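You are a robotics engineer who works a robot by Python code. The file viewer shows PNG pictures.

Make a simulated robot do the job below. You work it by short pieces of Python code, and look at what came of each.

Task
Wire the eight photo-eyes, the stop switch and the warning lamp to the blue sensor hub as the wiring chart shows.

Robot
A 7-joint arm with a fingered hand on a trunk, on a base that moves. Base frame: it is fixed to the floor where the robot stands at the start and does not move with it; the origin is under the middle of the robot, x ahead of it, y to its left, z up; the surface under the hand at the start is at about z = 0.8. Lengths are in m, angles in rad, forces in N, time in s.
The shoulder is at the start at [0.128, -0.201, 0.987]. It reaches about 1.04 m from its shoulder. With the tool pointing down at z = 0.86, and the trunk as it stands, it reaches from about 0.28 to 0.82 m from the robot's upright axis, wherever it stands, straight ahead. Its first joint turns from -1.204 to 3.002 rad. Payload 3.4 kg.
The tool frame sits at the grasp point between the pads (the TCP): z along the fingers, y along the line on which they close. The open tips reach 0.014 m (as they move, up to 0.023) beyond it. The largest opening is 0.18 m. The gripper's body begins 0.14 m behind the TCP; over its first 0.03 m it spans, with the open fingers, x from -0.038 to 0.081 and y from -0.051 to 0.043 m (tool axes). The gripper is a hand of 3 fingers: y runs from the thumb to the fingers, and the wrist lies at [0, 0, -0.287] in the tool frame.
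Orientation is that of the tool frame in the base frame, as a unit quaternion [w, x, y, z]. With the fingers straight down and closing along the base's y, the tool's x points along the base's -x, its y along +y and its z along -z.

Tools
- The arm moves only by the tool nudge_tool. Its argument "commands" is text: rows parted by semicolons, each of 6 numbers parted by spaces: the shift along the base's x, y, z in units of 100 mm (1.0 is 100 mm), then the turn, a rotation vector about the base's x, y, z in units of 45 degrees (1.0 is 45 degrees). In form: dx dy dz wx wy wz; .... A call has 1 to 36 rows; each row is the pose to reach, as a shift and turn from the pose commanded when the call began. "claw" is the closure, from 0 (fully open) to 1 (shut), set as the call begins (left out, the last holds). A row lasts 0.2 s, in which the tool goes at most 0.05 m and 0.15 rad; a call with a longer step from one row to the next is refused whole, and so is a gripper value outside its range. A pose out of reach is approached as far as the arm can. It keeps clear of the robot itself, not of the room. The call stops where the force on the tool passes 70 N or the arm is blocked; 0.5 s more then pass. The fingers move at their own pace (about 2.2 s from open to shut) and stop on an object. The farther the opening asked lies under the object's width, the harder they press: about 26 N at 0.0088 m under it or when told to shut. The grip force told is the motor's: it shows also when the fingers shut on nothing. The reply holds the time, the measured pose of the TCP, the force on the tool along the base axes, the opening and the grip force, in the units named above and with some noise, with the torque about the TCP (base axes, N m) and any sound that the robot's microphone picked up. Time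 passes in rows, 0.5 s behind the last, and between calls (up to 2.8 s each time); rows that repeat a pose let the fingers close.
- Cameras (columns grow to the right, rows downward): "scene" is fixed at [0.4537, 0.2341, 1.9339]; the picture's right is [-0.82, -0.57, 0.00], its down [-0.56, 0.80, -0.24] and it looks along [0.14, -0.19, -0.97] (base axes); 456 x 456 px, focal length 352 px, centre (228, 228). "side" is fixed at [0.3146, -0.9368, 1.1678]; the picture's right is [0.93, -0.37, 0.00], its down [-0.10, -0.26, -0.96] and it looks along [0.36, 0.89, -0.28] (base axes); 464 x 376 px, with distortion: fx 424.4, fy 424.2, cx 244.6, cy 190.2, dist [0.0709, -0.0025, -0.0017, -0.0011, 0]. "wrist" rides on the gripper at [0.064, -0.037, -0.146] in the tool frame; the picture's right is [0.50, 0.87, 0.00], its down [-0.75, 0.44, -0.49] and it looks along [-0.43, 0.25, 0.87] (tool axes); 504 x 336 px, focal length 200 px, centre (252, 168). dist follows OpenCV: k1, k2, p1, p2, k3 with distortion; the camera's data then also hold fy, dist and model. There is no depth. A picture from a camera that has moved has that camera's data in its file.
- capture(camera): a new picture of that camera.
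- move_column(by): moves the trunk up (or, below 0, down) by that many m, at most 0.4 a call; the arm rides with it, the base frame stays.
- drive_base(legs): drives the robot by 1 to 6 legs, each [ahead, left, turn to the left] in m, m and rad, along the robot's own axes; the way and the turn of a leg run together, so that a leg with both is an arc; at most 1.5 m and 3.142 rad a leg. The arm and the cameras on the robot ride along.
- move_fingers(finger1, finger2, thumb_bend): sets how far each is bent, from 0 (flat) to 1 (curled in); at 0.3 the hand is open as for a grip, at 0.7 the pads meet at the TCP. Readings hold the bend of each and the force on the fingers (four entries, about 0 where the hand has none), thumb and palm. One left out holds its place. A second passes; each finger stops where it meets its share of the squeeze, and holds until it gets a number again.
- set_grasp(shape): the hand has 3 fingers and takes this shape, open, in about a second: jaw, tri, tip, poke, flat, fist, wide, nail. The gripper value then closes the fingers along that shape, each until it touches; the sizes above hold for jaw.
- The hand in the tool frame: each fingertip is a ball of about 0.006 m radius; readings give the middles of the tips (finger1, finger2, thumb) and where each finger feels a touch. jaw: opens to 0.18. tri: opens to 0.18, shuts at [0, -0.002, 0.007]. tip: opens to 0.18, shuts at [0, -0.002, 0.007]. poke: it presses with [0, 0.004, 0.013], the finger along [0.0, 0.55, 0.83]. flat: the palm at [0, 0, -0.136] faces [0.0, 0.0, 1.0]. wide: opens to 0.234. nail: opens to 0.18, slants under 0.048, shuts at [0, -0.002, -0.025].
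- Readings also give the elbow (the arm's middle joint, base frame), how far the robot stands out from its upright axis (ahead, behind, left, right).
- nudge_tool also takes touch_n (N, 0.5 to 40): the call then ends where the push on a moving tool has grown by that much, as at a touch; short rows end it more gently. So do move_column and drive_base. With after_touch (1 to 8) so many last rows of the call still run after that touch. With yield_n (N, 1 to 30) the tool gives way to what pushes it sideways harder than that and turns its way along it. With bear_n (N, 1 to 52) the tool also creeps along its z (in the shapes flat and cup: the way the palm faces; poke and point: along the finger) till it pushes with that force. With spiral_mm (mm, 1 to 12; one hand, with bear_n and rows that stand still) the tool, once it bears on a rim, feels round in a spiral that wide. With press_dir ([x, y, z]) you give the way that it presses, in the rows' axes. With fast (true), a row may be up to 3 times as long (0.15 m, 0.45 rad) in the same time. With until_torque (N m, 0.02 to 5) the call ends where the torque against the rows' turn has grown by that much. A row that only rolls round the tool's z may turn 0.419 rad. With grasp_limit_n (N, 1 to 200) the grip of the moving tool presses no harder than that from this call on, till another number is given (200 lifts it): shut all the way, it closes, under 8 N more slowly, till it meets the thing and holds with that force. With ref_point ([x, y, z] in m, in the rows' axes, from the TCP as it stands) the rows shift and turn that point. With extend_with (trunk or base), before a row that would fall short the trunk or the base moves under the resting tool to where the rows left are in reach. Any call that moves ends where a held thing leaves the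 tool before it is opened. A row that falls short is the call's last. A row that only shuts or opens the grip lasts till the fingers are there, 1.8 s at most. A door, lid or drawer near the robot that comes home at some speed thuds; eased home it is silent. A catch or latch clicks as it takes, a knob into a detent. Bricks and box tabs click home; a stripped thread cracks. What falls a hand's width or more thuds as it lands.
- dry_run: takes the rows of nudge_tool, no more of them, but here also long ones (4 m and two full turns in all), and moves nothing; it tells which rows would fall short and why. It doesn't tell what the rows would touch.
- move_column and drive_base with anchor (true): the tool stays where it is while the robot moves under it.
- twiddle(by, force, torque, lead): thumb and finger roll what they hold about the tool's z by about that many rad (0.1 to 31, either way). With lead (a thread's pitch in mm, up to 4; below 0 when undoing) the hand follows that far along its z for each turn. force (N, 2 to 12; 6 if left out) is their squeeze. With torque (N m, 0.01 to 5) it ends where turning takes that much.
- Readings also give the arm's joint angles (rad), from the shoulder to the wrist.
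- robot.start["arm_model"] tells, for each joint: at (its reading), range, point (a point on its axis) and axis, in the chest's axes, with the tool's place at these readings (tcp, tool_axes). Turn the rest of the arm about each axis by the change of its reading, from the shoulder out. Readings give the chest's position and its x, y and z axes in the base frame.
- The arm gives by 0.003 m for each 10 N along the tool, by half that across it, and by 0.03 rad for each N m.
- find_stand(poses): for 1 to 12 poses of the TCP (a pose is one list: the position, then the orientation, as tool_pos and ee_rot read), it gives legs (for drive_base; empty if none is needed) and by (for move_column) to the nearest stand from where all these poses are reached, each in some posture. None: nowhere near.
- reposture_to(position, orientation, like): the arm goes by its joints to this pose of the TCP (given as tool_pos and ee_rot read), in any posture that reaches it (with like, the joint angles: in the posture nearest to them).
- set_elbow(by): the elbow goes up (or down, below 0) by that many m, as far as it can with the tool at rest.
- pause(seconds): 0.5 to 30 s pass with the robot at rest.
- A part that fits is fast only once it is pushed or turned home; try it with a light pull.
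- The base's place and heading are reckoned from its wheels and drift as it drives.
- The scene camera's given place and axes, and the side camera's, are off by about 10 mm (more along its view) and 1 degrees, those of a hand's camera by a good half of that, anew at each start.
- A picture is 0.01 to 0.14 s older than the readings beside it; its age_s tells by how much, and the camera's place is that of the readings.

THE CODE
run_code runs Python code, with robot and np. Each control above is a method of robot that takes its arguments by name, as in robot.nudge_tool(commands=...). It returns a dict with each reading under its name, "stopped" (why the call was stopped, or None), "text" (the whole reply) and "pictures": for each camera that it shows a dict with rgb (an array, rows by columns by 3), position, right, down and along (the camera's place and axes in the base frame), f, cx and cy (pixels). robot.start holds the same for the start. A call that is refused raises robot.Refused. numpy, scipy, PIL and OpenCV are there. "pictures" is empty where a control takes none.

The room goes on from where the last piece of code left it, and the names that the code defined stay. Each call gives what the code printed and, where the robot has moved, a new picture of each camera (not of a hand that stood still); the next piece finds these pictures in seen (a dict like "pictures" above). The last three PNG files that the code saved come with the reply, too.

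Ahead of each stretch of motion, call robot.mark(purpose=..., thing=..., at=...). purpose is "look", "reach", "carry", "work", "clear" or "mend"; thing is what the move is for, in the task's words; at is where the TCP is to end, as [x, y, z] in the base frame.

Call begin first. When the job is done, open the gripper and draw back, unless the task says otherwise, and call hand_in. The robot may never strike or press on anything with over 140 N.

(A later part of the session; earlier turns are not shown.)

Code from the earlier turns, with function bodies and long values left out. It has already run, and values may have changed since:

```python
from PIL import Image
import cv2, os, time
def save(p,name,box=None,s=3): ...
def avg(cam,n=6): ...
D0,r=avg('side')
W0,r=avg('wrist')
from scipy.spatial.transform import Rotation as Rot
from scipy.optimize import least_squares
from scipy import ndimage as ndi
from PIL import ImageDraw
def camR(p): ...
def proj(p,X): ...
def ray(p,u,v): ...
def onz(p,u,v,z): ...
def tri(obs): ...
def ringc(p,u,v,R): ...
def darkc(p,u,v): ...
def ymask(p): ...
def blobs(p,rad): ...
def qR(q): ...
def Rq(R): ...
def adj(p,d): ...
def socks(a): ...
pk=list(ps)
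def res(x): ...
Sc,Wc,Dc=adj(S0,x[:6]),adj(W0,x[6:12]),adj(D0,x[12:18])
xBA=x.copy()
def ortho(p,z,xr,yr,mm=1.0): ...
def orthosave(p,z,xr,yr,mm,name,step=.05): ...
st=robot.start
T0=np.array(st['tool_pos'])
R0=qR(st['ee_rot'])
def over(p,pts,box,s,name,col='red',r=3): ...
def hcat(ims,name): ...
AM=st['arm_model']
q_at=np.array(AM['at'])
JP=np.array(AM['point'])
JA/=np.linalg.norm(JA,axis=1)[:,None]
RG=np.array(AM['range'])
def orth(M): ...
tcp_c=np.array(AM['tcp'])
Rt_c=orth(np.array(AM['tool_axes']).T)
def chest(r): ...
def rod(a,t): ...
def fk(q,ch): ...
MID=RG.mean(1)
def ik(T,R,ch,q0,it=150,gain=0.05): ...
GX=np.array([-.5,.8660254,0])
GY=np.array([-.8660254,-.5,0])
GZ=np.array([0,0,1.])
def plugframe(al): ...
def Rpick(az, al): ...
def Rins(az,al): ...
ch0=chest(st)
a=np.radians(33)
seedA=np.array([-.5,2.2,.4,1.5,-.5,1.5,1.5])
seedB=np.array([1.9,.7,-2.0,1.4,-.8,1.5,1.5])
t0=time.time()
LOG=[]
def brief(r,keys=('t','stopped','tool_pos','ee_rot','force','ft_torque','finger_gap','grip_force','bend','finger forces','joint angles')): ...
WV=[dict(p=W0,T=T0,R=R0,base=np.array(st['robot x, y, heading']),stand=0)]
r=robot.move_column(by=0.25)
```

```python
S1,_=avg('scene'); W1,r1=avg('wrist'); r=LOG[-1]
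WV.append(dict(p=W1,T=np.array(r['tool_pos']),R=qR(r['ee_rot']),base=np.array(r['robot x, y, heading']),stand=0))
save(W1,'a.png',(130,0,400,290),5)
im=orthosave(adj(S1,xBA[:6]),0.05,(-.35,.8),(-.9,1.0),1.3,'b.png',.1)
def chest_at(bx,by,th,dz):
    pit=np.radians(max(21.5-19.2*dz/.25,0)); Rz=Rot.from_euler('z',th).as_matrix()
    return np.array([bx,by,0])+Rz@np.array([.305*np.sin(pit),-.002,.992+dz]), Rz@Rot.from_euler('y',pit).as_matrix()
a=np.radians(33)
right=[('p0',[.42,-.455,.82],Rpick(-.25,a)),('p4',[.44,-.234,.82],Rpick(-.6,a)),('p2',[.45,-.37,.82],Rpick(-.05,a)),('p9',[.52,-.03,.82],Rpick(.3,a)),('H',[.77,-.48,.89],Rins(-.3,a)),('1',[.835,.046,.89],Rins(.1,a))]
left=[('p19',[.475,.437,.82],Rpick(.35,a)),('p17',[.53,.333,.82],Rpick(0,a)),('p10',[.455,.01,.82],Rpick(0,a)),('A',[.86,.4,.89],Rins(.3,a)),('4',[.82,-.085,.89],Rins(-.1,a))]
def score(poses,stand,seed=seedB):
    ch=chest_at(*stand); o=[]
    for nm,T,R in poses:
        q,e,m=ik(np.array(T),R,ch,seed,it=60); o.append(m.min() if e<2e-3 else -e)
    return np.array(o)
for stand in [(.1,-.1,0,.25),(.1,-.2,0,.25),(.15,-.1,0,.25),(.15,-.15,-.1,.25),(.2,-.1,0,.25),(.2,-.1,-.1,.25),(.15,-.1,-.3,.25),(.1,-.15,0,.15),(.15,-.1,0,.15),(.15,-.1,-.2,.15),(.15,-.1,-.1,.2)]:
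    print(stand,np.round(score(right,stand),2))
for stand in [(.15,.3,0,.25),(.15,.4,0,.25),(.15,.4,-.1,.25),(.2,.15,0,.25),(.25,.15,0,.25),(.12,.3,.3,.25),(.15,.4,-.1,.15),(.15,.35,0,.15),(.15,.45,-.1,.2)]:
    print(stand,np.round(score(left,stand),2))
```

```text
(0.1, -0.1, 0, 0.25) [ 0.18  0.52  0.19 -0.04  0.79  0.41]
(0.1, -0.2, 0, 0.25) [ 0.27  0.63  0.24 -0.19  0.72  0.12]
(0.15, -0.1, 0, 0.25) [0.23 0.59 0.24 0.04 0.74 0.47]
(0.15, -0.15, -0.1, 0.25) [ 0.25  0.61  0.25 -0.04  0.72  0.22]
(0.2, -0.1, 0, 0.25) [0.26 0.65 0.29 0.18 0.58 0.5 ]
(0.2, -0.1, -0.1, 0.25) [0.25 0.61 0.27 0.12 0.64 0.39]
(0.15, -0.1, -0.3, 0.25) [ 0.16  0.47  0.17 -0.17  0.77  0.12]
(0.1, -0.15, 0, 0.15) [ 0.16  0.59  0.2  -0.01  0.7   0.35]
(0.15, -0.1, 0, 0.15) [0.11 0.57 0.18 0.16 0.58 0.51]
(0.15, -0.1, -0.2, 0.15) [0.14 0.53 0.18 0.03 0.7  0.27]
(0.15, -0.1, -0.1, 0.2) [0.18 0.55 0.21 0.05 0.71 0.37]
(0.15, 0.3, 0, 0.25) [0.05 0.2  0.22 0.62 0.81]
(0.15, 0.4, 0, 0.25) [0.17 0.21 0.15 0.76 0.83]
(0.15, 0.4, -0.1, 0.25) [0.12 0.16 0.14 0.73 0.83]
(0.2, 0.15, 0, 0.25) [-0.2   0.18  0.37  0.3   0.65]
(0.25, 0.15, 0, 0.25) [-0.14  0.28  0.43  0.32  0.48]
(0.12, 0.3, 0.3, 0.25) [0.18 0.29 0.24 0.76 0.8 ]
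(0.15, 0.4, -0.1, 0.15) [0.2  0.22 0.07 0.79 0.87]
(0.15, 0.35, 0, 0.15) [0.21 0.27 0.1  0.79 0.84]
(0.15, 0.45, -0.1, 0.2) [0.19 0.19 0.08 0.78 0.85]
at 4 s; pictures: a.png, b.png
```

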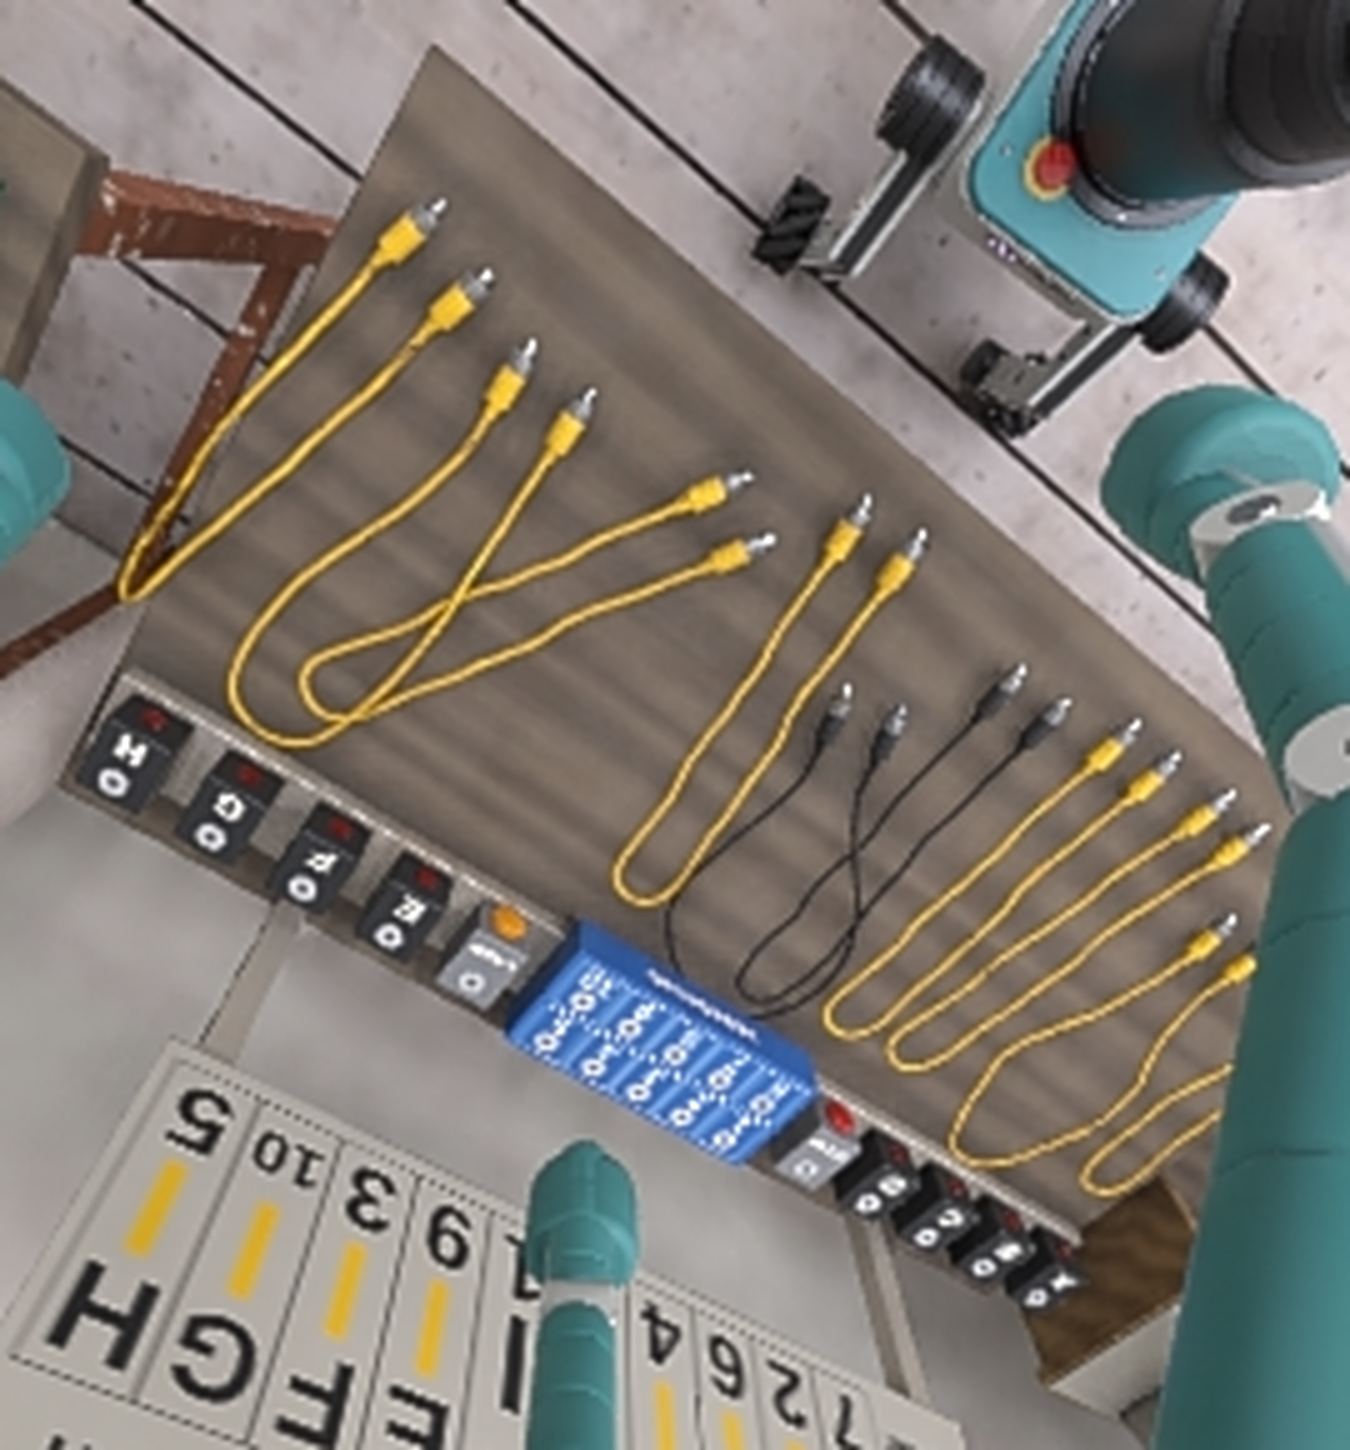

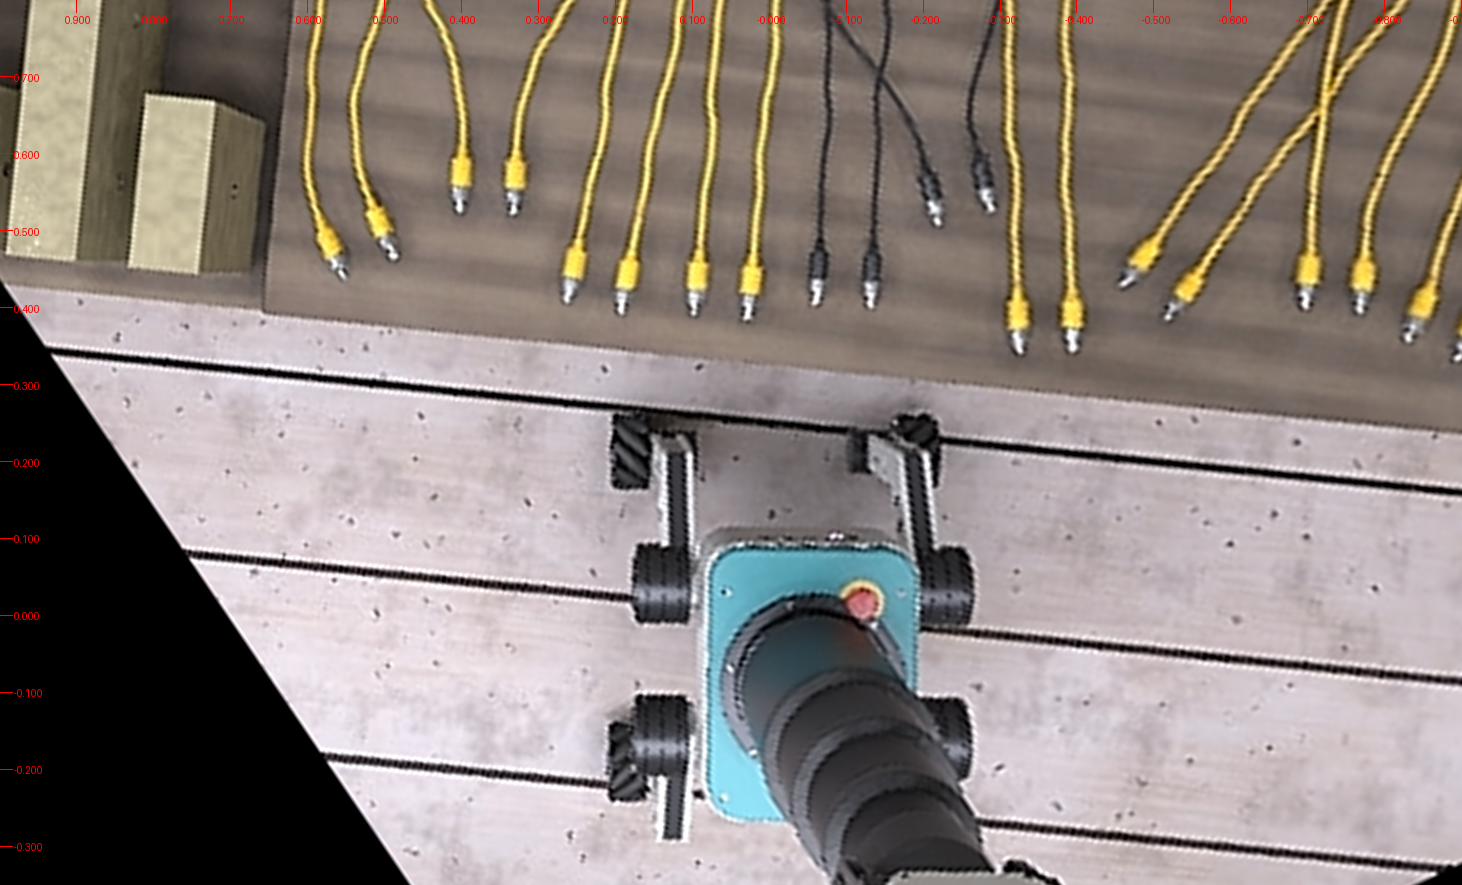

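```python
r=LOG[-1]; ch=chest(r); qn=np.array(r['joint angles'])
Tt=np.array([.30,-.37,1.0]); Rt=Rpick(-.25,a)
for seed in (seedB,[1.5,1.0,-1.8,1.4,-.8,1.5,1.0],[1.2,.5,-1.,1.4,-1.5,1.5,.5]):
    q,e,m=ik(Tt,Rt,ch,seed); print(np.round(q,2),e,m.min(),fk(q,ch)[2][3])
q,e,m=ik(Tt,Rt,ch,seedB); qB=q
for s in np.linspace(0,1,11):
    p,R,pts,ax=fk(qn+(q-qn)*s,ch); print(round(s,1),p,R[:,2],'elbow',pts[3],'wrist',pts[5])
ch2=chest_at(.18,-.08,0,.25)
for nm,T,R in right:
    q,e,m=ik(np.array(T),R,ch2,seedB); print(nm,np.round(q,2),round(e,4),round(m.min(),2),fk(q,ch2)[2][3])
```

```text
[ 1.91  1.13 -2.3   1.47 -0.92  2.01  1.55] 0.006393195292701327 0.0 [ 0.214  -0.5405  1.2743]
[ 1.91  1.13 -2.3   1.47 -0.92  2.01  1.55] 0.00639319529279939 0.0 [ 0.214  -0.5405  1.2743]
[ 1.91  1.13 -2.3   1.47 -0.92  2.01  1.55] 0.006393195294610358 0.0 [ 0.214  -0.5405  1.2743]
0.0 [ 0.4225 -0.301   1.3171] [ 0.0038 -0.0018 -1.    ] elbow [ 0.0799 -0.4057  1.5645] wrist [ 0.4213 -0.3004  1.6043]
0.1 [ 0.3826 -0.3973  1.311 ] [ 0.028   0.1104 -0.9935] elbow [ 0.0222 -0.4566  1.5307] wrist [ 0.3745 -0.429   1.5964]
0.2 [ 0.3398 -0.4636  1.2737] [ 0.0337  0.2537 -0.9667] elbow [-0.0202 -0.5006  1.4804] wrist [ 0.3301 -0.5364  1.5514]
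0.3 [ 0.3072 -0.4962  1.2155] [ 0.0138  0.409  -0.9124] elbow [-0.0427 -0.5364  1.4201] wrist [ 0.3032 -0.6136  1.4776]
0.4 [ 0.2896 -0.4974  1.1502] [-0.0428  0.5514 -0.8331] elbow [-0.0434 -0.5631  1.3576] wrist [ 0.3019 -0.6557  1.3896]
0.5 [ 0.2852 -0.4744  1.0902] [-0.1426  0.6552 -0.7419] elbow [-0.0231 -0.5804  1.3008] wrist [ 0.3261 -0.6625  1.3034]
0.6 [ 0.2881 -0.4379  1.043 ] [-0.281   0.6988 -0.6578] elbow [ 0.0146 -0.5883  1.2566] wrist [ 0.3688 -0.6386  1.2319]
0.7 [ 0.2927 -0.3997  1.0107] [-0.4407  0.6701 -0.5973] elbow [ 0.0641 -0.5873  1.2303] wrist [ 0.4193 -0.5922  1.1823]
0.8 [ 0.2961 -0.3709  0.9926] [-0.5959  0.5688 -0.5669] elbow [ 0.1184 -0.5784  1.2246] wrist [ 0.4672 -0.5343  1.1555]
0.9 [ 0.2987 -0.3594  0.9876] [-0.7218  0.4081 -0.559 ] elbow [ 0.1706 -0.5624  1.2399] wrist [ 0.506  -0.4766  1.1482]
1.0 [ 0.3025 -0.3685  0.9969] [-0.804   0.2126 -0.5553] elbow [ 0.214  -0.5405  1.2743] wrist [ 0.5334 -0.4296  1.1565]
p0 [ 1.35  1.15 -2.03  1.4  -1.12  1.78  1.45] 0.0 0.23 [ 0.381  -0.6187  1.1831]
p4 [ 1.12  1.03 -1.76  1.64 -0.94  1.44  2.02] 0.0 0.57 [ 0.4049 -0.592   1.132 ]
p2 [ 1.4   0.91 -2.08  1.44 -1.1   1.75  1.53] 0.0 0.25 [ 0.4574 -0.5659  1.1755]
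p9 [ 1.37 -0.06 -2.13  0.85 -0.85  1.86  1.58] 0.0 0.15 [ 0.5758 -0.2294  1.1338]
H [ 1.41  1.29 -1.55  1.85 -2.15  1.07  2.07] 0.0 0.66 [ 0.3414 -0.6401  1.2178]
1 [ 1.54  0.16 -1.68  1.4  -2.17  1.24  2.33] 0.0 0.56 [ 0.5923 -0.307   1.2125]
at 4 s; pictures: none, as the robot has not moved
```

```python
Tt=np.array([.28,-.375,.98]); Rt=Rpick(-.25,np.radians(48))
q,e,m=ik(Tt,Rt,ch,seedB); print(np.round(q,2),e,m.min())
r=robot.reposture_to(position=Tt.tolist(),orientation=Rq(Rt),like=q.tolist()); LOG.append(r); print(r['text'])
W2,_=avg('wrist',4); WV.append(dict(p=W2,T=np.array(r['tool_pos']),R=qR(r['ee_rot']),base=np.array(r['robot x, y, heading']),stand=0))
S2,_=avg('scene',3); D2,_=avg('side',3)
if r['stopped'] is None and np.linalg.norm(np.array(r['tool_pos'])-Tt)<0.01:
    r=robot.drive_base(legs=[[0.18,-0.08,0]]); LOG.append(r); print(r['text'])
```

```text
[ 1.86  1.34 -2.07  1.71 -1.13  1.93  1.67] 1.0967245500309707e-16 0.07874369726205988
t: 8.9
tool_pos: [0.2792, -0.3741, 0.9802]
ee_rot: [-0.333, -0.126, 0.925, 0.136]
force: [-0.2, 0.1, 0.0]
ft_torque: [-0.04, -0.04, 0.02]
finger_gap: 0.1799
grip_force: 0.0
shape: jaw
bend: [0.3, 0.3, 0.3]
finger forces: [0.0, 0.0, 0.1, 0.0, 0.0, 0.1]
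fingertips: [[0.0829, 0.0477, 0.0071], [-0.0833, 0.0485, 0.0077], [0.0001, -0.0964, 0.0067]]
joint angles: [1.803, 1.34, -2.004, 1.721, -1.138, 1.929, 1.696]
elbow: [0.1439, -0.5658, 1.255]
trunk travel left (down, up): [-0.35, 0.192]
robot x, y, heading: [0.0015, -0.0033, -0.0]
stands out: [0.536, 0.255, 0.237, 0.647]
chest position: [0.0121, -0.0078, 1.2467]
chest axes: [[0.9993, 0.0003, -0.037], [0.0, 1.0, 0.0059], [0.037, -0.0059, 0.9993]]
t: 11.1
tool_pos: [0.4632, -0.4541, 0.9807]
ee_rot: [-0.332, -0.126, 0.925, 0.136]
force: [-0.5, 0.1, -0.3]
ft_torque: [0.01, 0.02, -0.01]
finger_gap: 0.1799
grip_force: 0.1
shape: jaw
bend: [0.3, 0.3, 0.3]
finger forces: [0.0, 0.0, 0.1, 0.0, 0.1, 0.1]
fingertips: [[0.0829, 0.0477, 0.0071], [-0.0833, 0.0485, 0.0077], [0.0001, -0.0964, 0.0067]]
joint angles: [1.803, 1.342, -2.002, 1.723, -1.138, 1.93, 1.696]
elbow: [0.3291, -0.6526, 1.2551]
trunk travel left (down, up): [-0.353, 0.19]
robot x, y, heading: [0.1806, -0.0801, -0.003]
stands out: [0.535, 0.287, 0.268, 0.647]
chest position: [0.195, -0.0881, 1.2459]
chest axes: [[0.9993, 0.0015, -0.037], [-0.0013, 1.0, 0.0059], [0.037, -0.0058, 0.9993]]
at 11 s; pictures: scene, wrist, side
```

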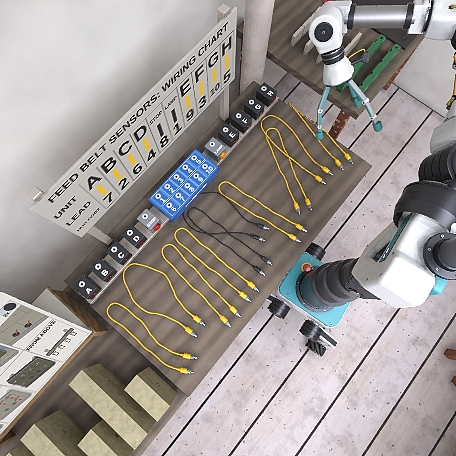

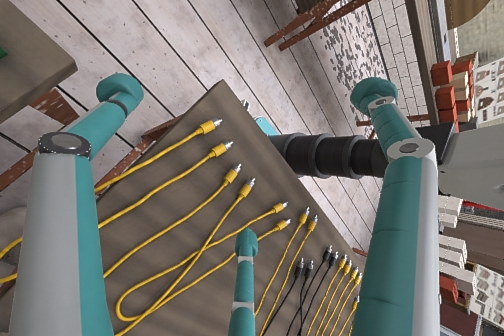

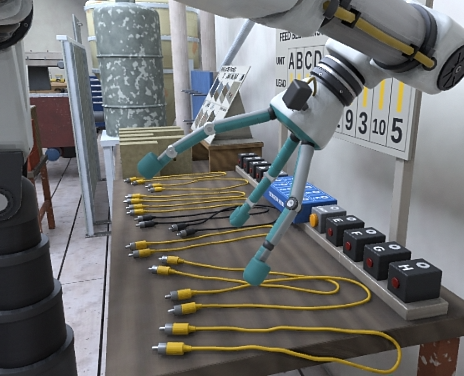

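```python
W3,_=avg('wrist',4); S3,_=avg('scene',3); D3,_=avg('side',4)
WV.append(dict(p=W3,T=np.array(r['tool_pos']),R=qR(r['ee_rot']),base=np.array(r['robot x, y, heading']),stand=1))
TH=np.linspace(0,2*np.pi,24,endpoint=False); CS=np.c_[np.cos(TH),np.sin(TH)]
DIM=dict(rb=.008,lb=.020,rc=.0073,lc=.010,rp=.002,lp=.008,rr=.0035,lr=.009,rk=.0023)
def parts(D):  # along d from the body's middle; (s0,s1,r0,r1,class)
    h=D['lb']/2
    return [(-h-D['lr']-.008,-h-D['lr'],D['rk'],D['rk'],1),(-h-D['lr'],-h,D['rr']*.9,D['rr']*1.1,1),(-h,h,D['rb'],D['rb'],1),(h,h+D['lc'],D['rc'],D['rc'],2),(h+D['lc'],h+D['lc']+D['lp'],D['rp'],D['rp']*.9,3)]
def basis(d):
    d=d/np.linalg.norm(d); u=np.cross(d,[0,0,1.] if abs(d[2])<.9 else [1.,0,0]); u/=np.linalg.norm(u); return u,np.cross(d,u)
def hulls(p,c,d,D=None):
    D=D or DIM; u,v=basis(d); ring=CS@np.array([u,v]); o=[]
    P_=parts(D)
    if (p['position']-c)@d<0: P_=P_[::-1]
    for s0,s1,r0,r1,k in P_:
        uv=proj(p,np.r_[c+d*s0+ring*r0,c+d*s1+ring*r1]); o.append((cv2.convexHull(uv.astype('f4'))[:,0,:].astype(float),k))
    return o
def sdpoly(H,X,Y):
    e=np.roll(H,-1,0)-H; L=np.linalg.norm(e,axis=1); ok=L>1e-4; n=np.c_[e[ok,1],-e[ok,0]]/L[ok,None]; b=(n*H[ok]).sum(1)
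    if (n@H.mean(0)-b).max()>0: n=-n;b=-b
    return (X[...,None]*n[:,0]+Y[...,None]*n[:,1]-b).max(-1)
def cover(p,c,d,X,Y,D=None,soft=.35):
    C=np.zeros(X.shape+(4,)); C[...,0]=1
    for H,k in hulls(p,c,d,D):
        al=1/(1+np.exp(np.clip(sdpoly(H,X,Y)/soft,-30,30)))
        C*=(1-al)[...,None]; C[...,k]+=al
    return C
def roi(p,c,d,pad=2.5,mask=None):
    Hs=hulls(p,c,d); A=np.concatenate([h for h,k in Hs]); h,w=p['rgb'].shape[:2]
    x0,y0=np.maximum(np.floor(A.min(0)-pad-1),0).astype(int); x1,y1=np.minimum(np.ceil(A.max(0)+pad+1),[w,h]).astype(int)
    Y,X=np.mgrid[y0:y1,x0:x1]; 
    if X.size==0: return None
    tail=Hs[0][0] if (p['position']-c)@d>=0 else Hs[-1][0]
    core=[h for h,k in Hs if h is not tail]
    m=np.min([sdpoly(H,X+.5,Y+.5) for H in core],0)<pad
    if mask is not None: m&=mask[Y,X]
    f=p['rgb'][Y[m],X[m]].astype(float)
    return X[m]+.5,Y[m]+.5,f
def feat(f,black):
    yl=(f[:,0]+f[:,1])/2-f[:,2]; lum=np.minimum(f.mean(1),170)
    return np.c_[yl*3,lum*1.0] if black else np.c_[np.minimum(yl/(f.max(1)+25)*200,115),lum*.25]
def pres(p,c,d,R_,black=False,D=None):
    X,Y,f=R_; C=cover(p,c,d,X,Y,D); F=feat(f,black)
    k=np.linalg.solve(C.T@C+1e-3*np.eye(4),C.T@F); return (C@k-F).ravel()/10
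def dvec(az,el=0): return -np.array([np.cos(az)*np.cos(el),np.sin(az)*np.cos(el),np.sin(el)])
def fitflat(p,c0,az0,z,black=False,mask=None,its=2):
    x=np.array([c0[0],c0[1],az0])
    for it in range(its):
        R_=roi(p,np.r_[x[:2],z],dvec(x[2]),mask=mask)
        f=least_squares(lambda y:pres(p,np.r_[y[:2],z],dvec(y[2]),R_,black),x,x_scale=[.001,.001,.1],diff_step=None,loss='soft_l1',max_nfev=25); x=f.x
    return x,np.sqrt(np.mean(f.fun**2))
def drawplug(im,p,c,d,box,s,col='red'):
    dr=ImageDraw.Draw(im)
    for H,k in hulls(p,c,d):
        pts=[((u-box[0])*s,(v-box[1])*s) for u,v in H]; dr.line(pts+[pts[0]],fill=col,width=1)
def showplug(p,c,d,half=22,s=10,col='red'):
    u,v=proj(p,c+d*.004)[0]; box=(int(u-half),int(v-half),int(u-half)+2*half,int(v-half)+2*half)
    im=Image.fromarray(p['rgb']).crop(box).resize((2*half*s,)*2,Image.BICUBIC); drawplug(im,p,c,d,box,s,col); return im
zp=xBA[29]
PL={k:np.r_[xBA[30+2*i:32+2*i],0.] for i,k in enumerate(pk)}
for k,az in {0:-.3,1:-.3,2:-.05,3:-.05,4:-.6,5:-.6,18:.45,19:.4,14:-.1,15:-.1}.items(): PL[k][2]=az
PL.update({8:np.array([.519,-.073,.2]),9:np.array([.514,-.033,.3]),10:np.array([.454,.013,0]),11:np.array([.456,.054,0])})
views=[(Dc,k) for k in (0,1,2,3)]+[(Wc,k) for k in (0,1,2,3)]
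init=[fitflat(p,PL[k][:2],PL[k][2],zp)[0] for p,k in views]; print(np.array(init))
ROIs=[roi(p,np.r_[x_[:2],zp],dvec(x_[2])) for (p,k),x_ in zip(views,init)]
keys=['rb','lb','rc','lc','lp','rr','lr']
def rr_(y):
    D=dict(DIM); D.update(zip(keys,y[:7]))
    return np.concatenate([pres(p,np.r_[y[7+3*i:9+3*i],zp],dvec(y[9+3*i]),ROIs[i],False,D) for i,(p,k) in enumerate(views)])
f=least_squares(rr_,np.r_[[DIM[k] for k in keys],np.ravel(init)],x_scale=[.001]*7+[.001,.001,.1]*8,loss='soft_l1',max_nfev=20)
print(dict(zip(keys,np.round(f.x[:7],5)))); DIM.update(zip(keys,f.x[:7])); y=f.x
ims=[showplug(p,np.r_[y[7+3*i:9+3*i],zp],dvec(y[9+3*i]),26,7) for i,(p,k) in enumerate(views)]
hcat(ims[:4],'a.png'); hcat(ims[4:],'b.png'); save(W3,'c.png',(170,90,380,300),6)
```

```text
[[ 0.4082 -0.4552 -0.3   ]
 [ 0.4253 -0.4169 -0.2999]
 [ 0.4493 -0.3708 -0.05  ]
 [ 0.4518 -0.329  -0.0979]
 [ 0.4093 -0.4537 -0.3459]
 [ 0.4245 -0.4144 -0.3836]
 [ 0.447  -0.3689 -0.1081]
 [ 0.4507 -0.3264 -0.0969]]
{'rb': np.float64(0.00828), 'lb': np.float64(0.02087), 'rc': np.float64(0.00722), 'lc': np.float64(0.00989), 'lp': np.float64(0.00861), 'rr': np.float64(0.00518), 'lr': np.float64(0.01029)}
at 11 s; pictures: a.png, b.png, c.png
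```

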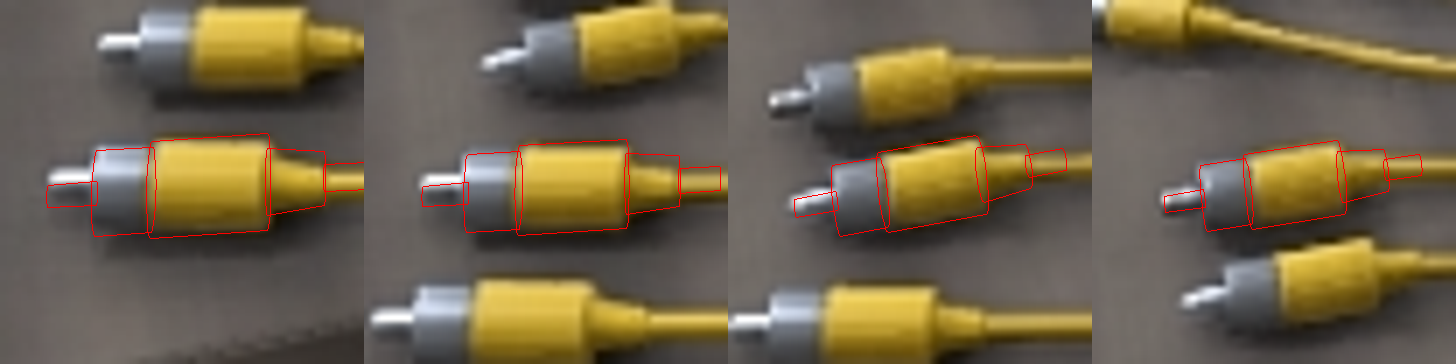

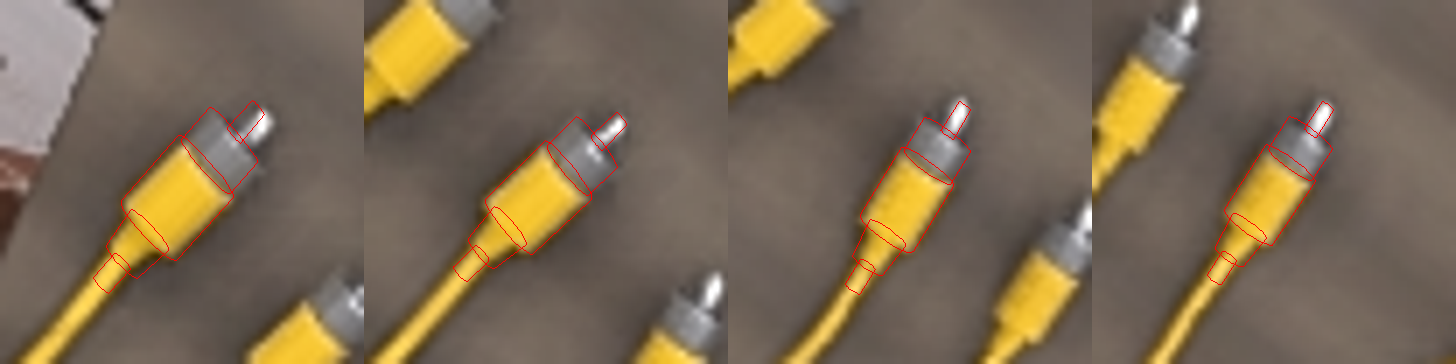

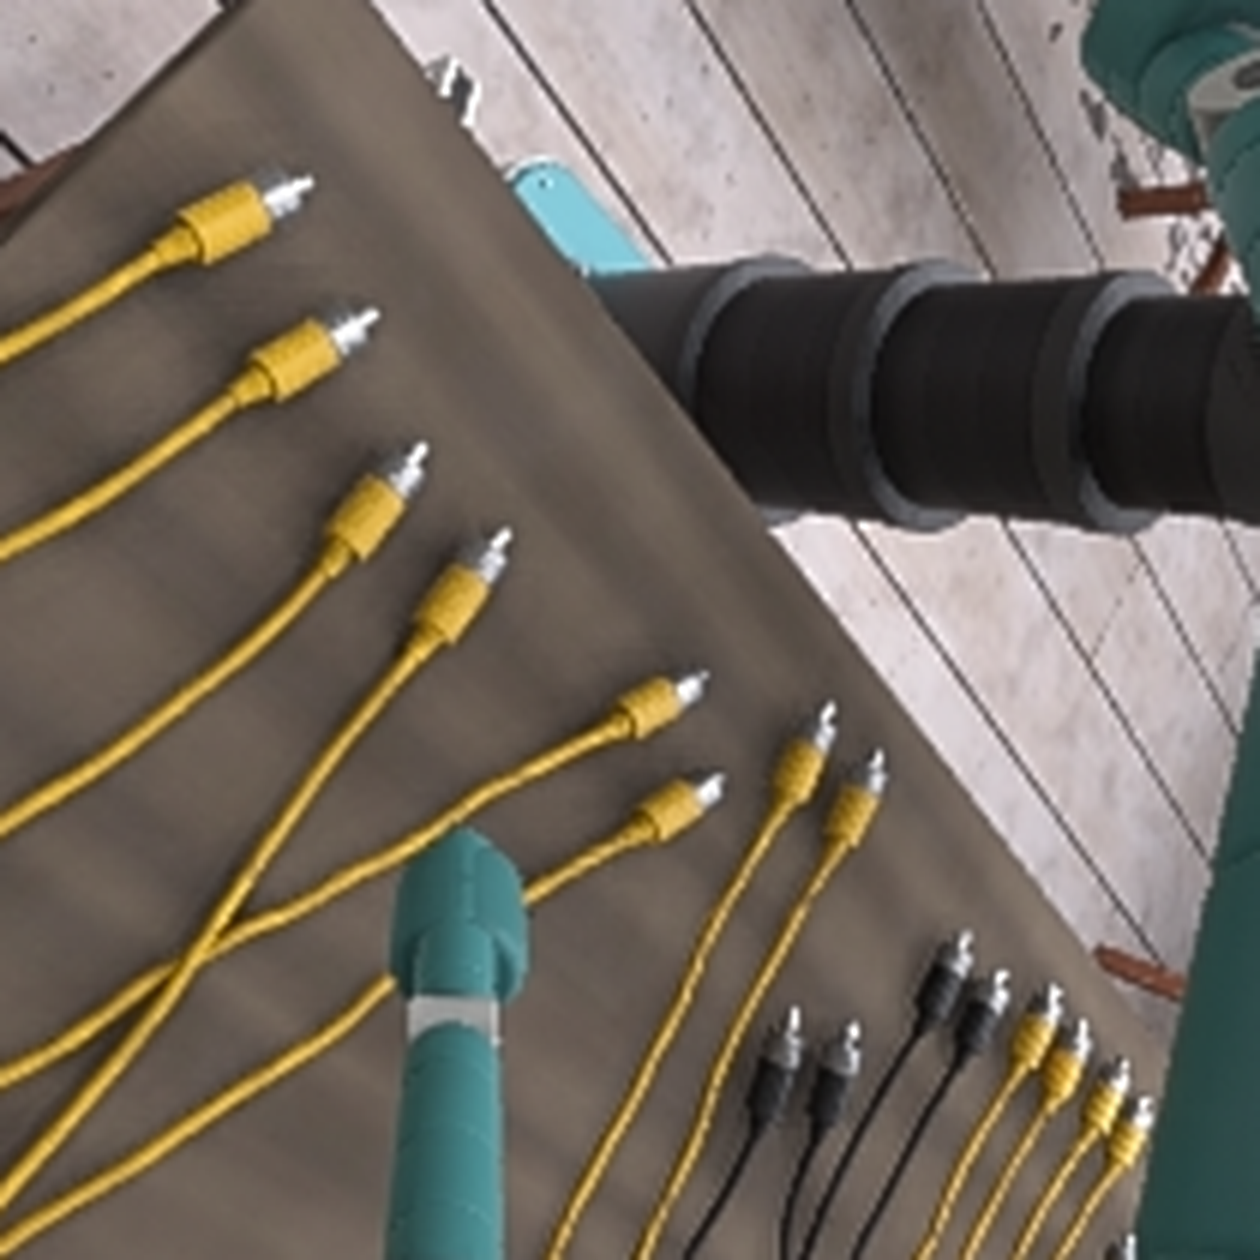

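```python
DIM=dict(rb=.0077,lb=.0203,rc=.007,lc=.010,rp=.0019,lp=.0085,rr=.004,lr=.010,rk=.0025)
def parts(D):
    h=D['lb']/2
    return [(-h-D['lr']-.008,-h-D['lr'],D['rk'],D['rk'],1),(-h-D['lr'],-h,D['rr']*.8,D['rr']*1.2,1),(-h,h,D['rb'],D['rb'],1),(h,h+D['lc'],D['rc'],D['rc'],2),(h+D['lc'],h+D['lc']+D['lp'],D['rp'],D['rp']*.9,3)]
def hulls(p,c,d,D=None):
    D=D or DIM; u,v=basis(d); ring=CS@np.array([u,v]); o=[]
    P_=parts(D)
    if (p['position']-c)@d<0: P_=P_[::-1]
    for s0,s1,r0,r1,k in P_:
        uv=proj(p,np.r_[c+d*s0+ring*r0,c+d*s1+ring*r1]); o.append((uv[cv2.convexHull((uv-uv.mean(0)).astype('f4'),returnPoints=False)[:,0]],k))
    return o
def gn(fun,x,h,it=12,rob=1.5):
    x=np.array(x,float); h=np.array(h,float); lam=1e-3
    cost=lambda r:np.sum(np.sqrt(1+(r/rob)**2))
    r=fun(x)
    for k in range(it):
        J=np.array([(fun(x+h*e)-r) for e in np.eye(len(x))]).T
        w=1/np.sqrt(1+(r/rob)**2); A=J.T@(J*w[:,None]); b=J.T@(w*r); ok=False
        for t in range(5):
            dx=-np.linalg.solve(A+lam*np.diag(np.diag(A))+1e-12*np.eye(len(x)),b)*1.3; r2=fun(x+dx*h)
            if cost(r2)<cost(r): x=x+dx*h; r=r2; lam/=3; ok=True; break
            lam=lam*10+.05
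        if not ok or np.abs(dx).max()<.3: break
    return x,r
def fitflat(p,c0,az0,z,black=False,mask=None,its=2):
    x=np.array([c0[0],c0[1],az0])
    for it in range(its):
        R_=roi(p,np.r_[x[:2],z],dvec(x[2]),mask=mask)
        x,r_=gn(lambda y:pres(p,np.r_[y[:2],z],dvec(y[2]),R_,black),x,[5e-5,5e-5,3e-3])
    return x,np.sqrt(np.mean(r_**2))
def tealmask(p,grow=2):
    f=p['rgb'].astype(int); m=(f[...,1]-f[...,0]>18)&(f[...,2]-f[...,0]>14)&(f[...,2]-f[...,1]<25)
    return ~ndi.binary_dilation(ndi.binary_opening(m),iterations=grow)
BLK={8,9,10,11}
t0=time.time()
S1c=adj(S1,xBA[:6]); D1,_=D0,None
OBS=[]  # (camera key, raw picture, point key, uv)
def addplugs(key,raw,cal,ks,shift=(0,0),show=None):
    ims=[]; mk=tealmask(raw)
    for k in ks:
        x_,e=fitflat(cal,PL[k][:2]+shift,PL[k][2],zp,k in BLK,mk); c=np.r_[x_[:2],zp]
        OBS.append((key,raw,k,proj(cal,c)[0],x_[2])); print(key,k,x_,round(e,2)); ims.append(showplug(cal,c,dvec(x_[2]),20,5))
    return ims
rows=[]
rows.append(addplugs('S',S1,S1c,range(20)))
rows.append(addplugs('D',D0,Dc,range(8)))
rows.append(addplugs(0,W0,Wc,range(10)))
rows.append(addplugs(1,W1,adj(W1,xBA[6:12]),list(range(16))))
rows.append(addplugs(3,W3,adj(W3,xBA[6:12]),range(10)))
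def grid(ims,n,name):
    w=max(i.width for i in ims); h=max(i.height for i in ims); o=Image.new('RGB',(w*n,h*((len(ims)+n-1)//n)))
    for j,i in enumerate(ims): o.paste(i,(j%n*w,j//n*h))
    o.save(name)
grid(sum(rows,[]),8,'a.png'); print(time.time()-t0); save(W2,'b.png',None,2)
```

```text
S 0 [ 0.414  -0.4554 -0.425 ] 1.28
S 1 [ 0.4311 -0.4169 -0.3302] 1.27
S 2 [ 0.4547 -0.3687 -0.0328] 1.29
S 3 [ 0.4582 -0.3263 -0.0713] 1.25
S 4 [ 0.4434 -0.2356 -0.5618] 1.3
S 5 [ 0.4642 -0.1994 -0.5703] 1.3
S 6 [ 0.4255 -0.1415  0.0241] 1.31
S 7 [ 0.422  -0.0996  0.083 ] 1.35
S 8 [ 0.5258 -0.0718  0.2338] 1.52
S 9 [ 0.515  -0.0314  0.2281] 1.55
S 10 [ 0.4519  0.0139 -0.0459] 1.53
S 11 [ 0.4537  0.0554 -0.0692] 1.58
S 12 [ 0.4513  0.1071 -0.1061] 1.29
S 13 [ 0.4492  0.149  -0.0485] 1.26
S 14 [ 0.451   0.2028 -0.194 ] 1.31
S 15 [ 0.4579  0.245  -0.1406] 1.3
S 16 [ 0.5335  0.2908 -0.0319] 1.26
S 17 [ 0.5342  0.3328 -0.087 ] 1.24
S 18 [0.4907 0.3975 0.3531] 1.34
S 19 [0.4718 0.4353 0.3702] 1.23
D 0 [ 0.4087 -0.4547 -0.4585] 1.09
D 1 [ 0.4248 -0.4163 -0.4524] 1.08
D 2 [ 0.4469 -0.3692 -0.1562] 1.11
D 3 [ 0.4508 -0.3281 -0.1519] 1.0
D 4 [ 0.4381 -0.2349 -0.669 ] 1.26
D 5 [ 0.4622 -0.201  -0.6681] 1.22
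D 6 [ 0.4168 -0.1432 -0.0756] 1.94
D 7 [ 0.4159 -0.109   0.091 ] 1.84
0 0 [ 0.4079 -0.4528 -0.4136] 1.02
0 1 [ 0.424  -0.4141 -0.395 ] 1.04
0 2 [ 0.4463 -0.3685 -0.1068] 0.99
0 3 [ 0.4503 -0.3262 -0.1038] 0.98
0 4 [ 0.4373 -0.2324 -0.6341] 1.08
0 5 [ 0.4616 -0.1986 -0.6513] 1.02
0 6 [ 0.4163 -0.1432 -0.0243] 1.03
0 7 [ 0.4159 -0.1014 -0.0254] 1.06
0 8 [ 0.5251 -0.0742  0.1278] 1.42
0 9 [ 0.515  -0.0341  0.1535] 1.46
1 0 [ 0.4098 -0.4554 -0.4044] 1.12
1 1 [ 0.4265 -0.4167 -0.3855] 1.14
1 2 [ 0.4481 -0.3708 -0.124 ] 1.2
1 3 [ 0.4519 -0.3281 -0.1077] 1.11
1 4 [ 0.4394 -0.2342 -0.6119] 1.18
1 5 [ 0.4639 -0.2001 -0.6199] 1.05
1 6 [ 0.4191 -0.1443  0.005 ] 1.16
1 7 [ 0.4172 -0.1031 -0.0385] 1.08
1 8 [ 0.5267 -0.0749  0.1413] 1.11
1 9 [ 0.5173 -0.0346  0.1498] 1.2
1 10 [ 0.4533  0.0107 -0.0978] 1.18
1 11 [ 0.4554  0.0516 -0.1216] 1.27
1 12 [ 0.4445  0.1049 -0.1461] 1.02
1 13 [ 0.4484  0.147  -0.1711] 0.96
1 14 [ 0.4496  0.2013 -0.2524] 0.91
1 15 [ 0.4567  0.2421 -0.2731] 0.94
3 0 [ 0.4092 -0.4562 -0.4154] 0.99
3 1 [ 0.4254 -0.4182 -0.4064] 0.97
3 2 [ 0.4474 -0.3726 -0.1349] 0.96
3 3 [ 0.4515 -0.331  -0.1347] 1.03
3 4 [ 0.4386 -0.2394 -0.635 ] 1.15
3 5 [ 0.4632 -0.2067 -0.649 ] 1.02
3 6 [ 0.419  -0.1512 -0.0597] 1.06
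3 7 [ 0.418  -0.1105 -0.0766] 0.93
3 8 [ 0.5206 -0.0826  0.0035] 1.86
3 9 [ 0.5008 -0.0342  0.3458] 2.1
12.817886590957642
at 11 s; pictures: a.png, b.png
```

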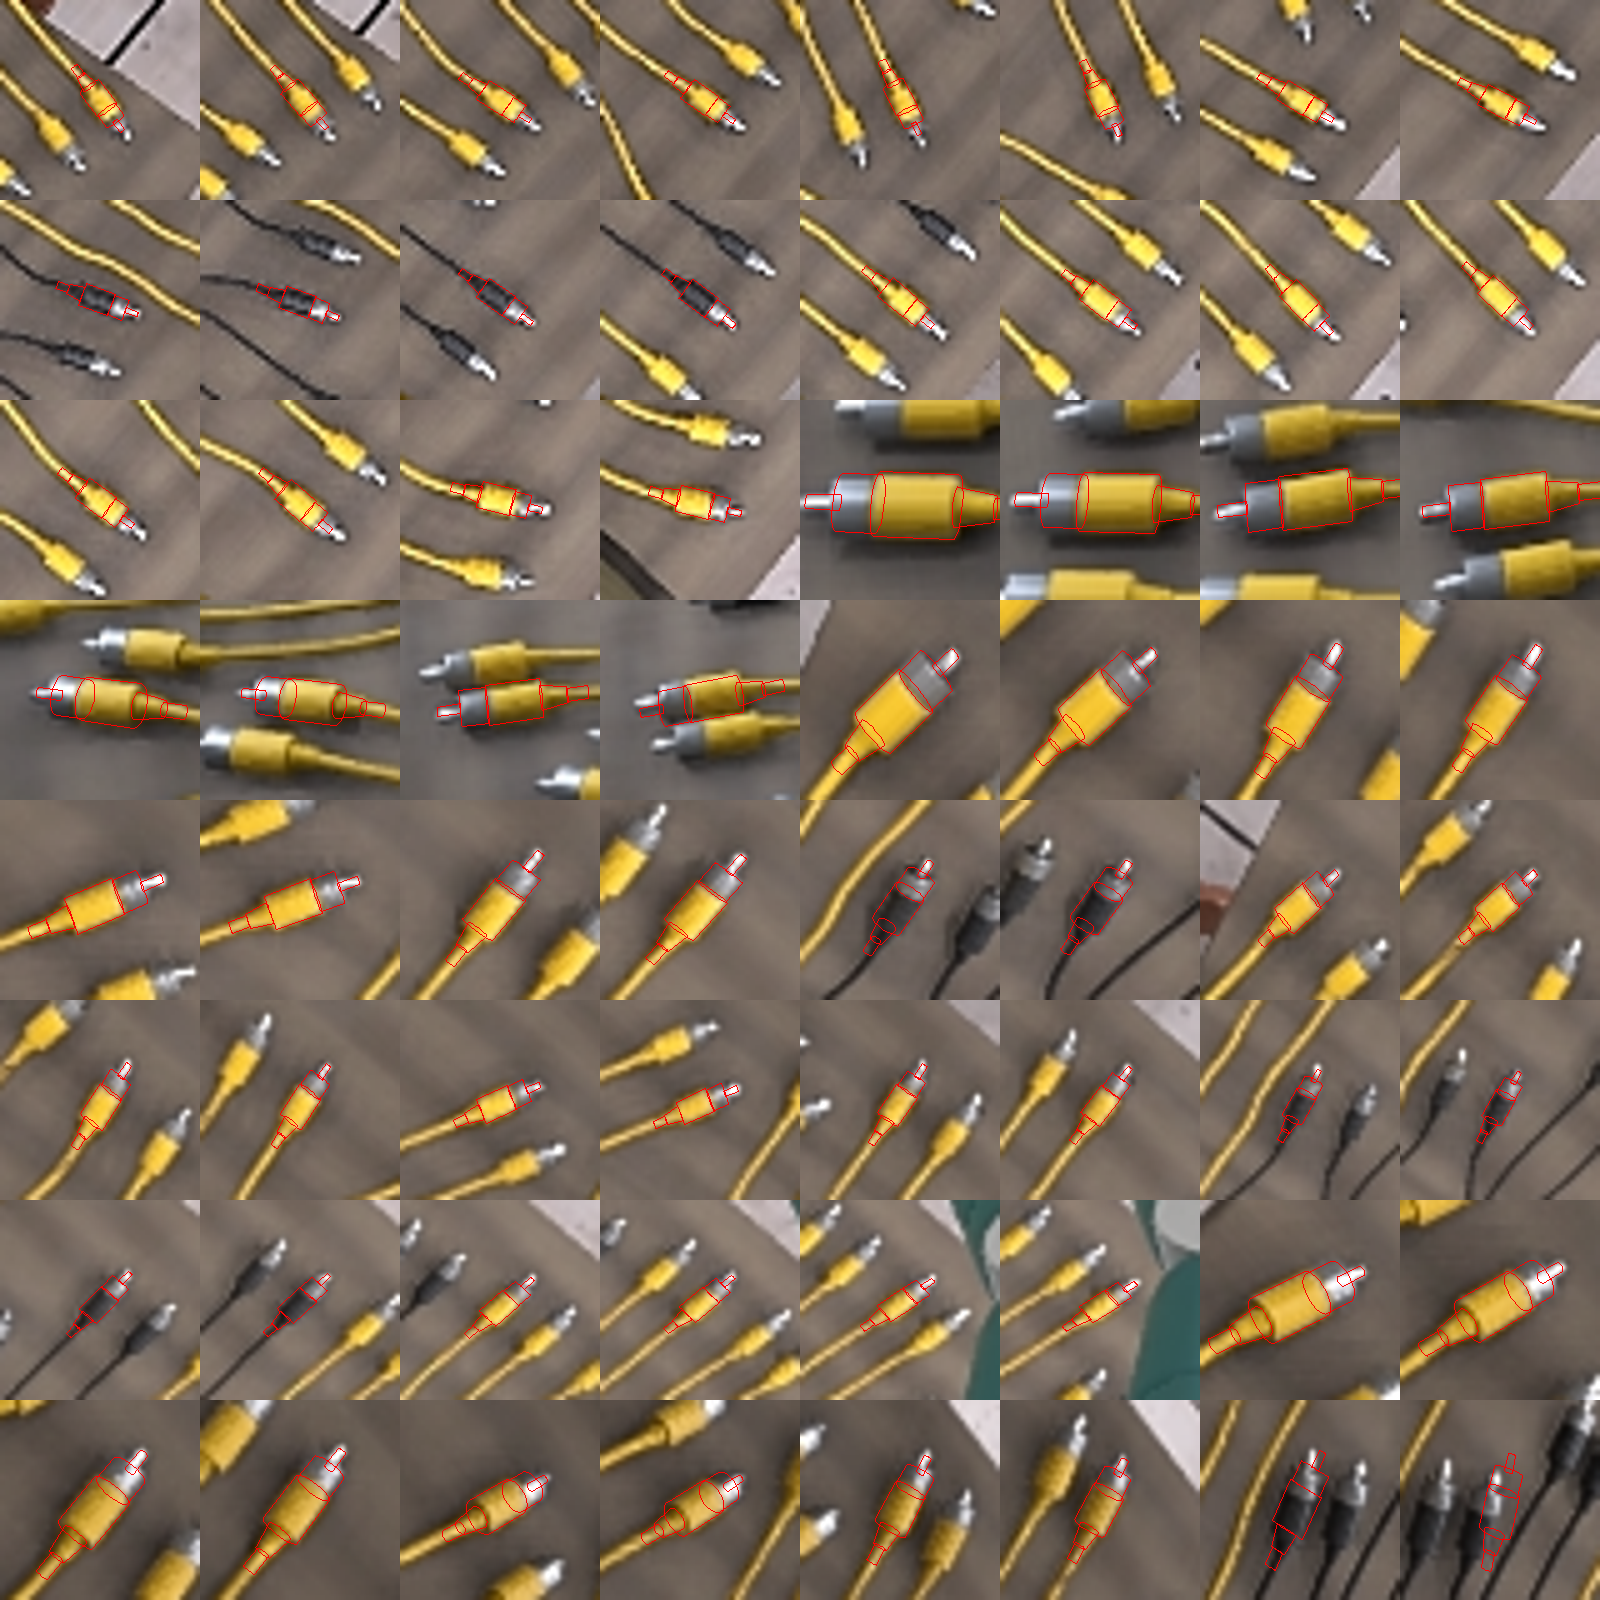

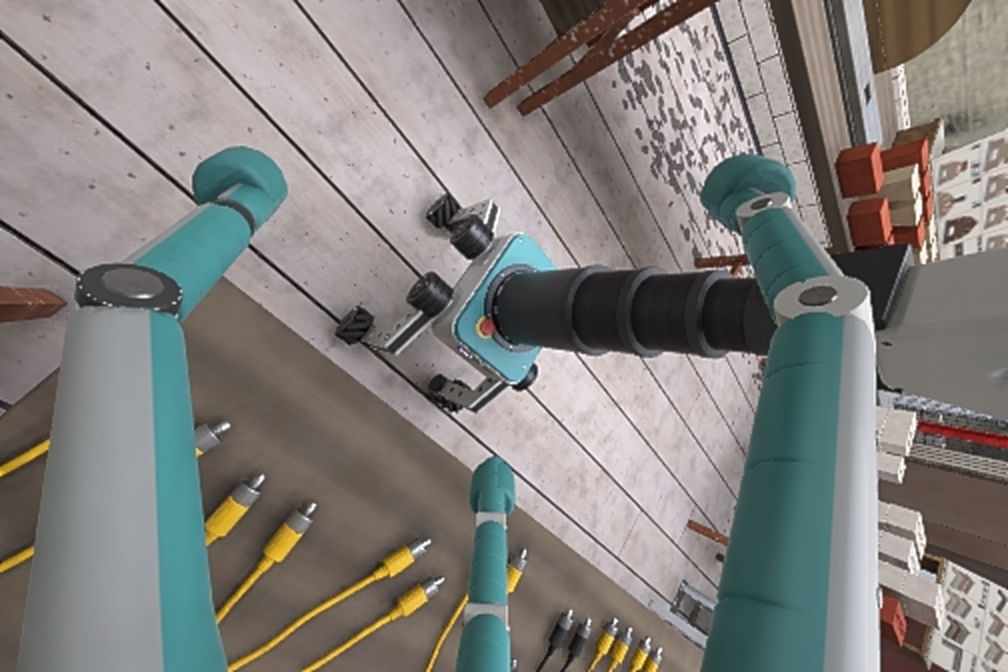

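```python
def avg(cam,n=4):
    ims=[];ps_=[]
    for i in range(n):
        r=robot.capture(camera=cam); p=r['pictures'][cam]; ims.append(p['rgb'].astype(float)); ps_.append(p)
    q=dict(p); q['rgb']=np.clip(np.mean(ims,0)+.5,0,255).astype(np.uint8)
    for k in('position','right','down','along'): q[k]=np.mean([p_[k] for p_ in ps_],0)
    q['all']=np.array([np.r_[p_['position'],p_['along']] for p_ in ps_])
    return q,r
Wt,rr=avg('wrist',5); print(Wt['all'], rr.keys()); print(W3['position'],W3['along'])
# nominal camera in the tool frame from the views
for v in WV:
    print(v['R'].T@(v['p']['position']-v['T']), (camR(v['p'])@v['R']).ravel())
rows=addplugs(2,W2,adj(W2,xBA[6:12]),[2,3,4,5]); hcat(rows,'a.png')
```

```text
[[ 0.515  -0.5333  1.1132 -0.2841  0.5117 -0.8108]
 [ 0.515  -0.5333  1.1132 -0.2841  0.5117 -0.8108]
 [ 0.515  -0.5333  1.1132 -0.2841  0.5117 -0.8108]
 [ 0.515  -0.5333  1.1132 -0.2841  0.5117 -0.8108]
 [ 0.515  -0.5333  1.1132 -0.2841  0.5117 -0.8108]] dict_keys(['stopped', 'text', 'taken', 'pictures'])
[ 0.515  -0.5333  1.1132] [-0.2841  0.5117 -0.8108]
[ 0.063  -0.0356 -0.1454] [ 0.5001  0.866  -0.0036 -0.7546  0.4338 -0.4923 -0.4247  0.2489  0.8704]
[ 0.061  -0.0357 -0.1456] [ 0.4993  0.8664 -0.0002 -0.7545  0.4347 -0.4918 -0.426   0.2458  0.8707]
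[ 0.0624 -0.0374 -0.1467] [ 0.4999  0.8661  0.0013 -0.7541  0.436  -0.4912 -0.426   0.2446  0.8711]
[ 0.0637 -0.0367 -0.1453] [ 0.5002  0.8659 -0.0009 -0.7555  0.4359 -0.489  -0.4231  0.2453  0.8723]
2 2 [ 0.4445 -0.3714 -0.0884] 0.8
2 3 [ 0.4488 -0.3298 -0.1261] 0.87
2 4 [ 0.4355 -0.2374 -0.6579] 0.99
2 5 [ 0.4596 -0.2037 -0.6686] 0.84
at 11 s; pictures: a.png
```

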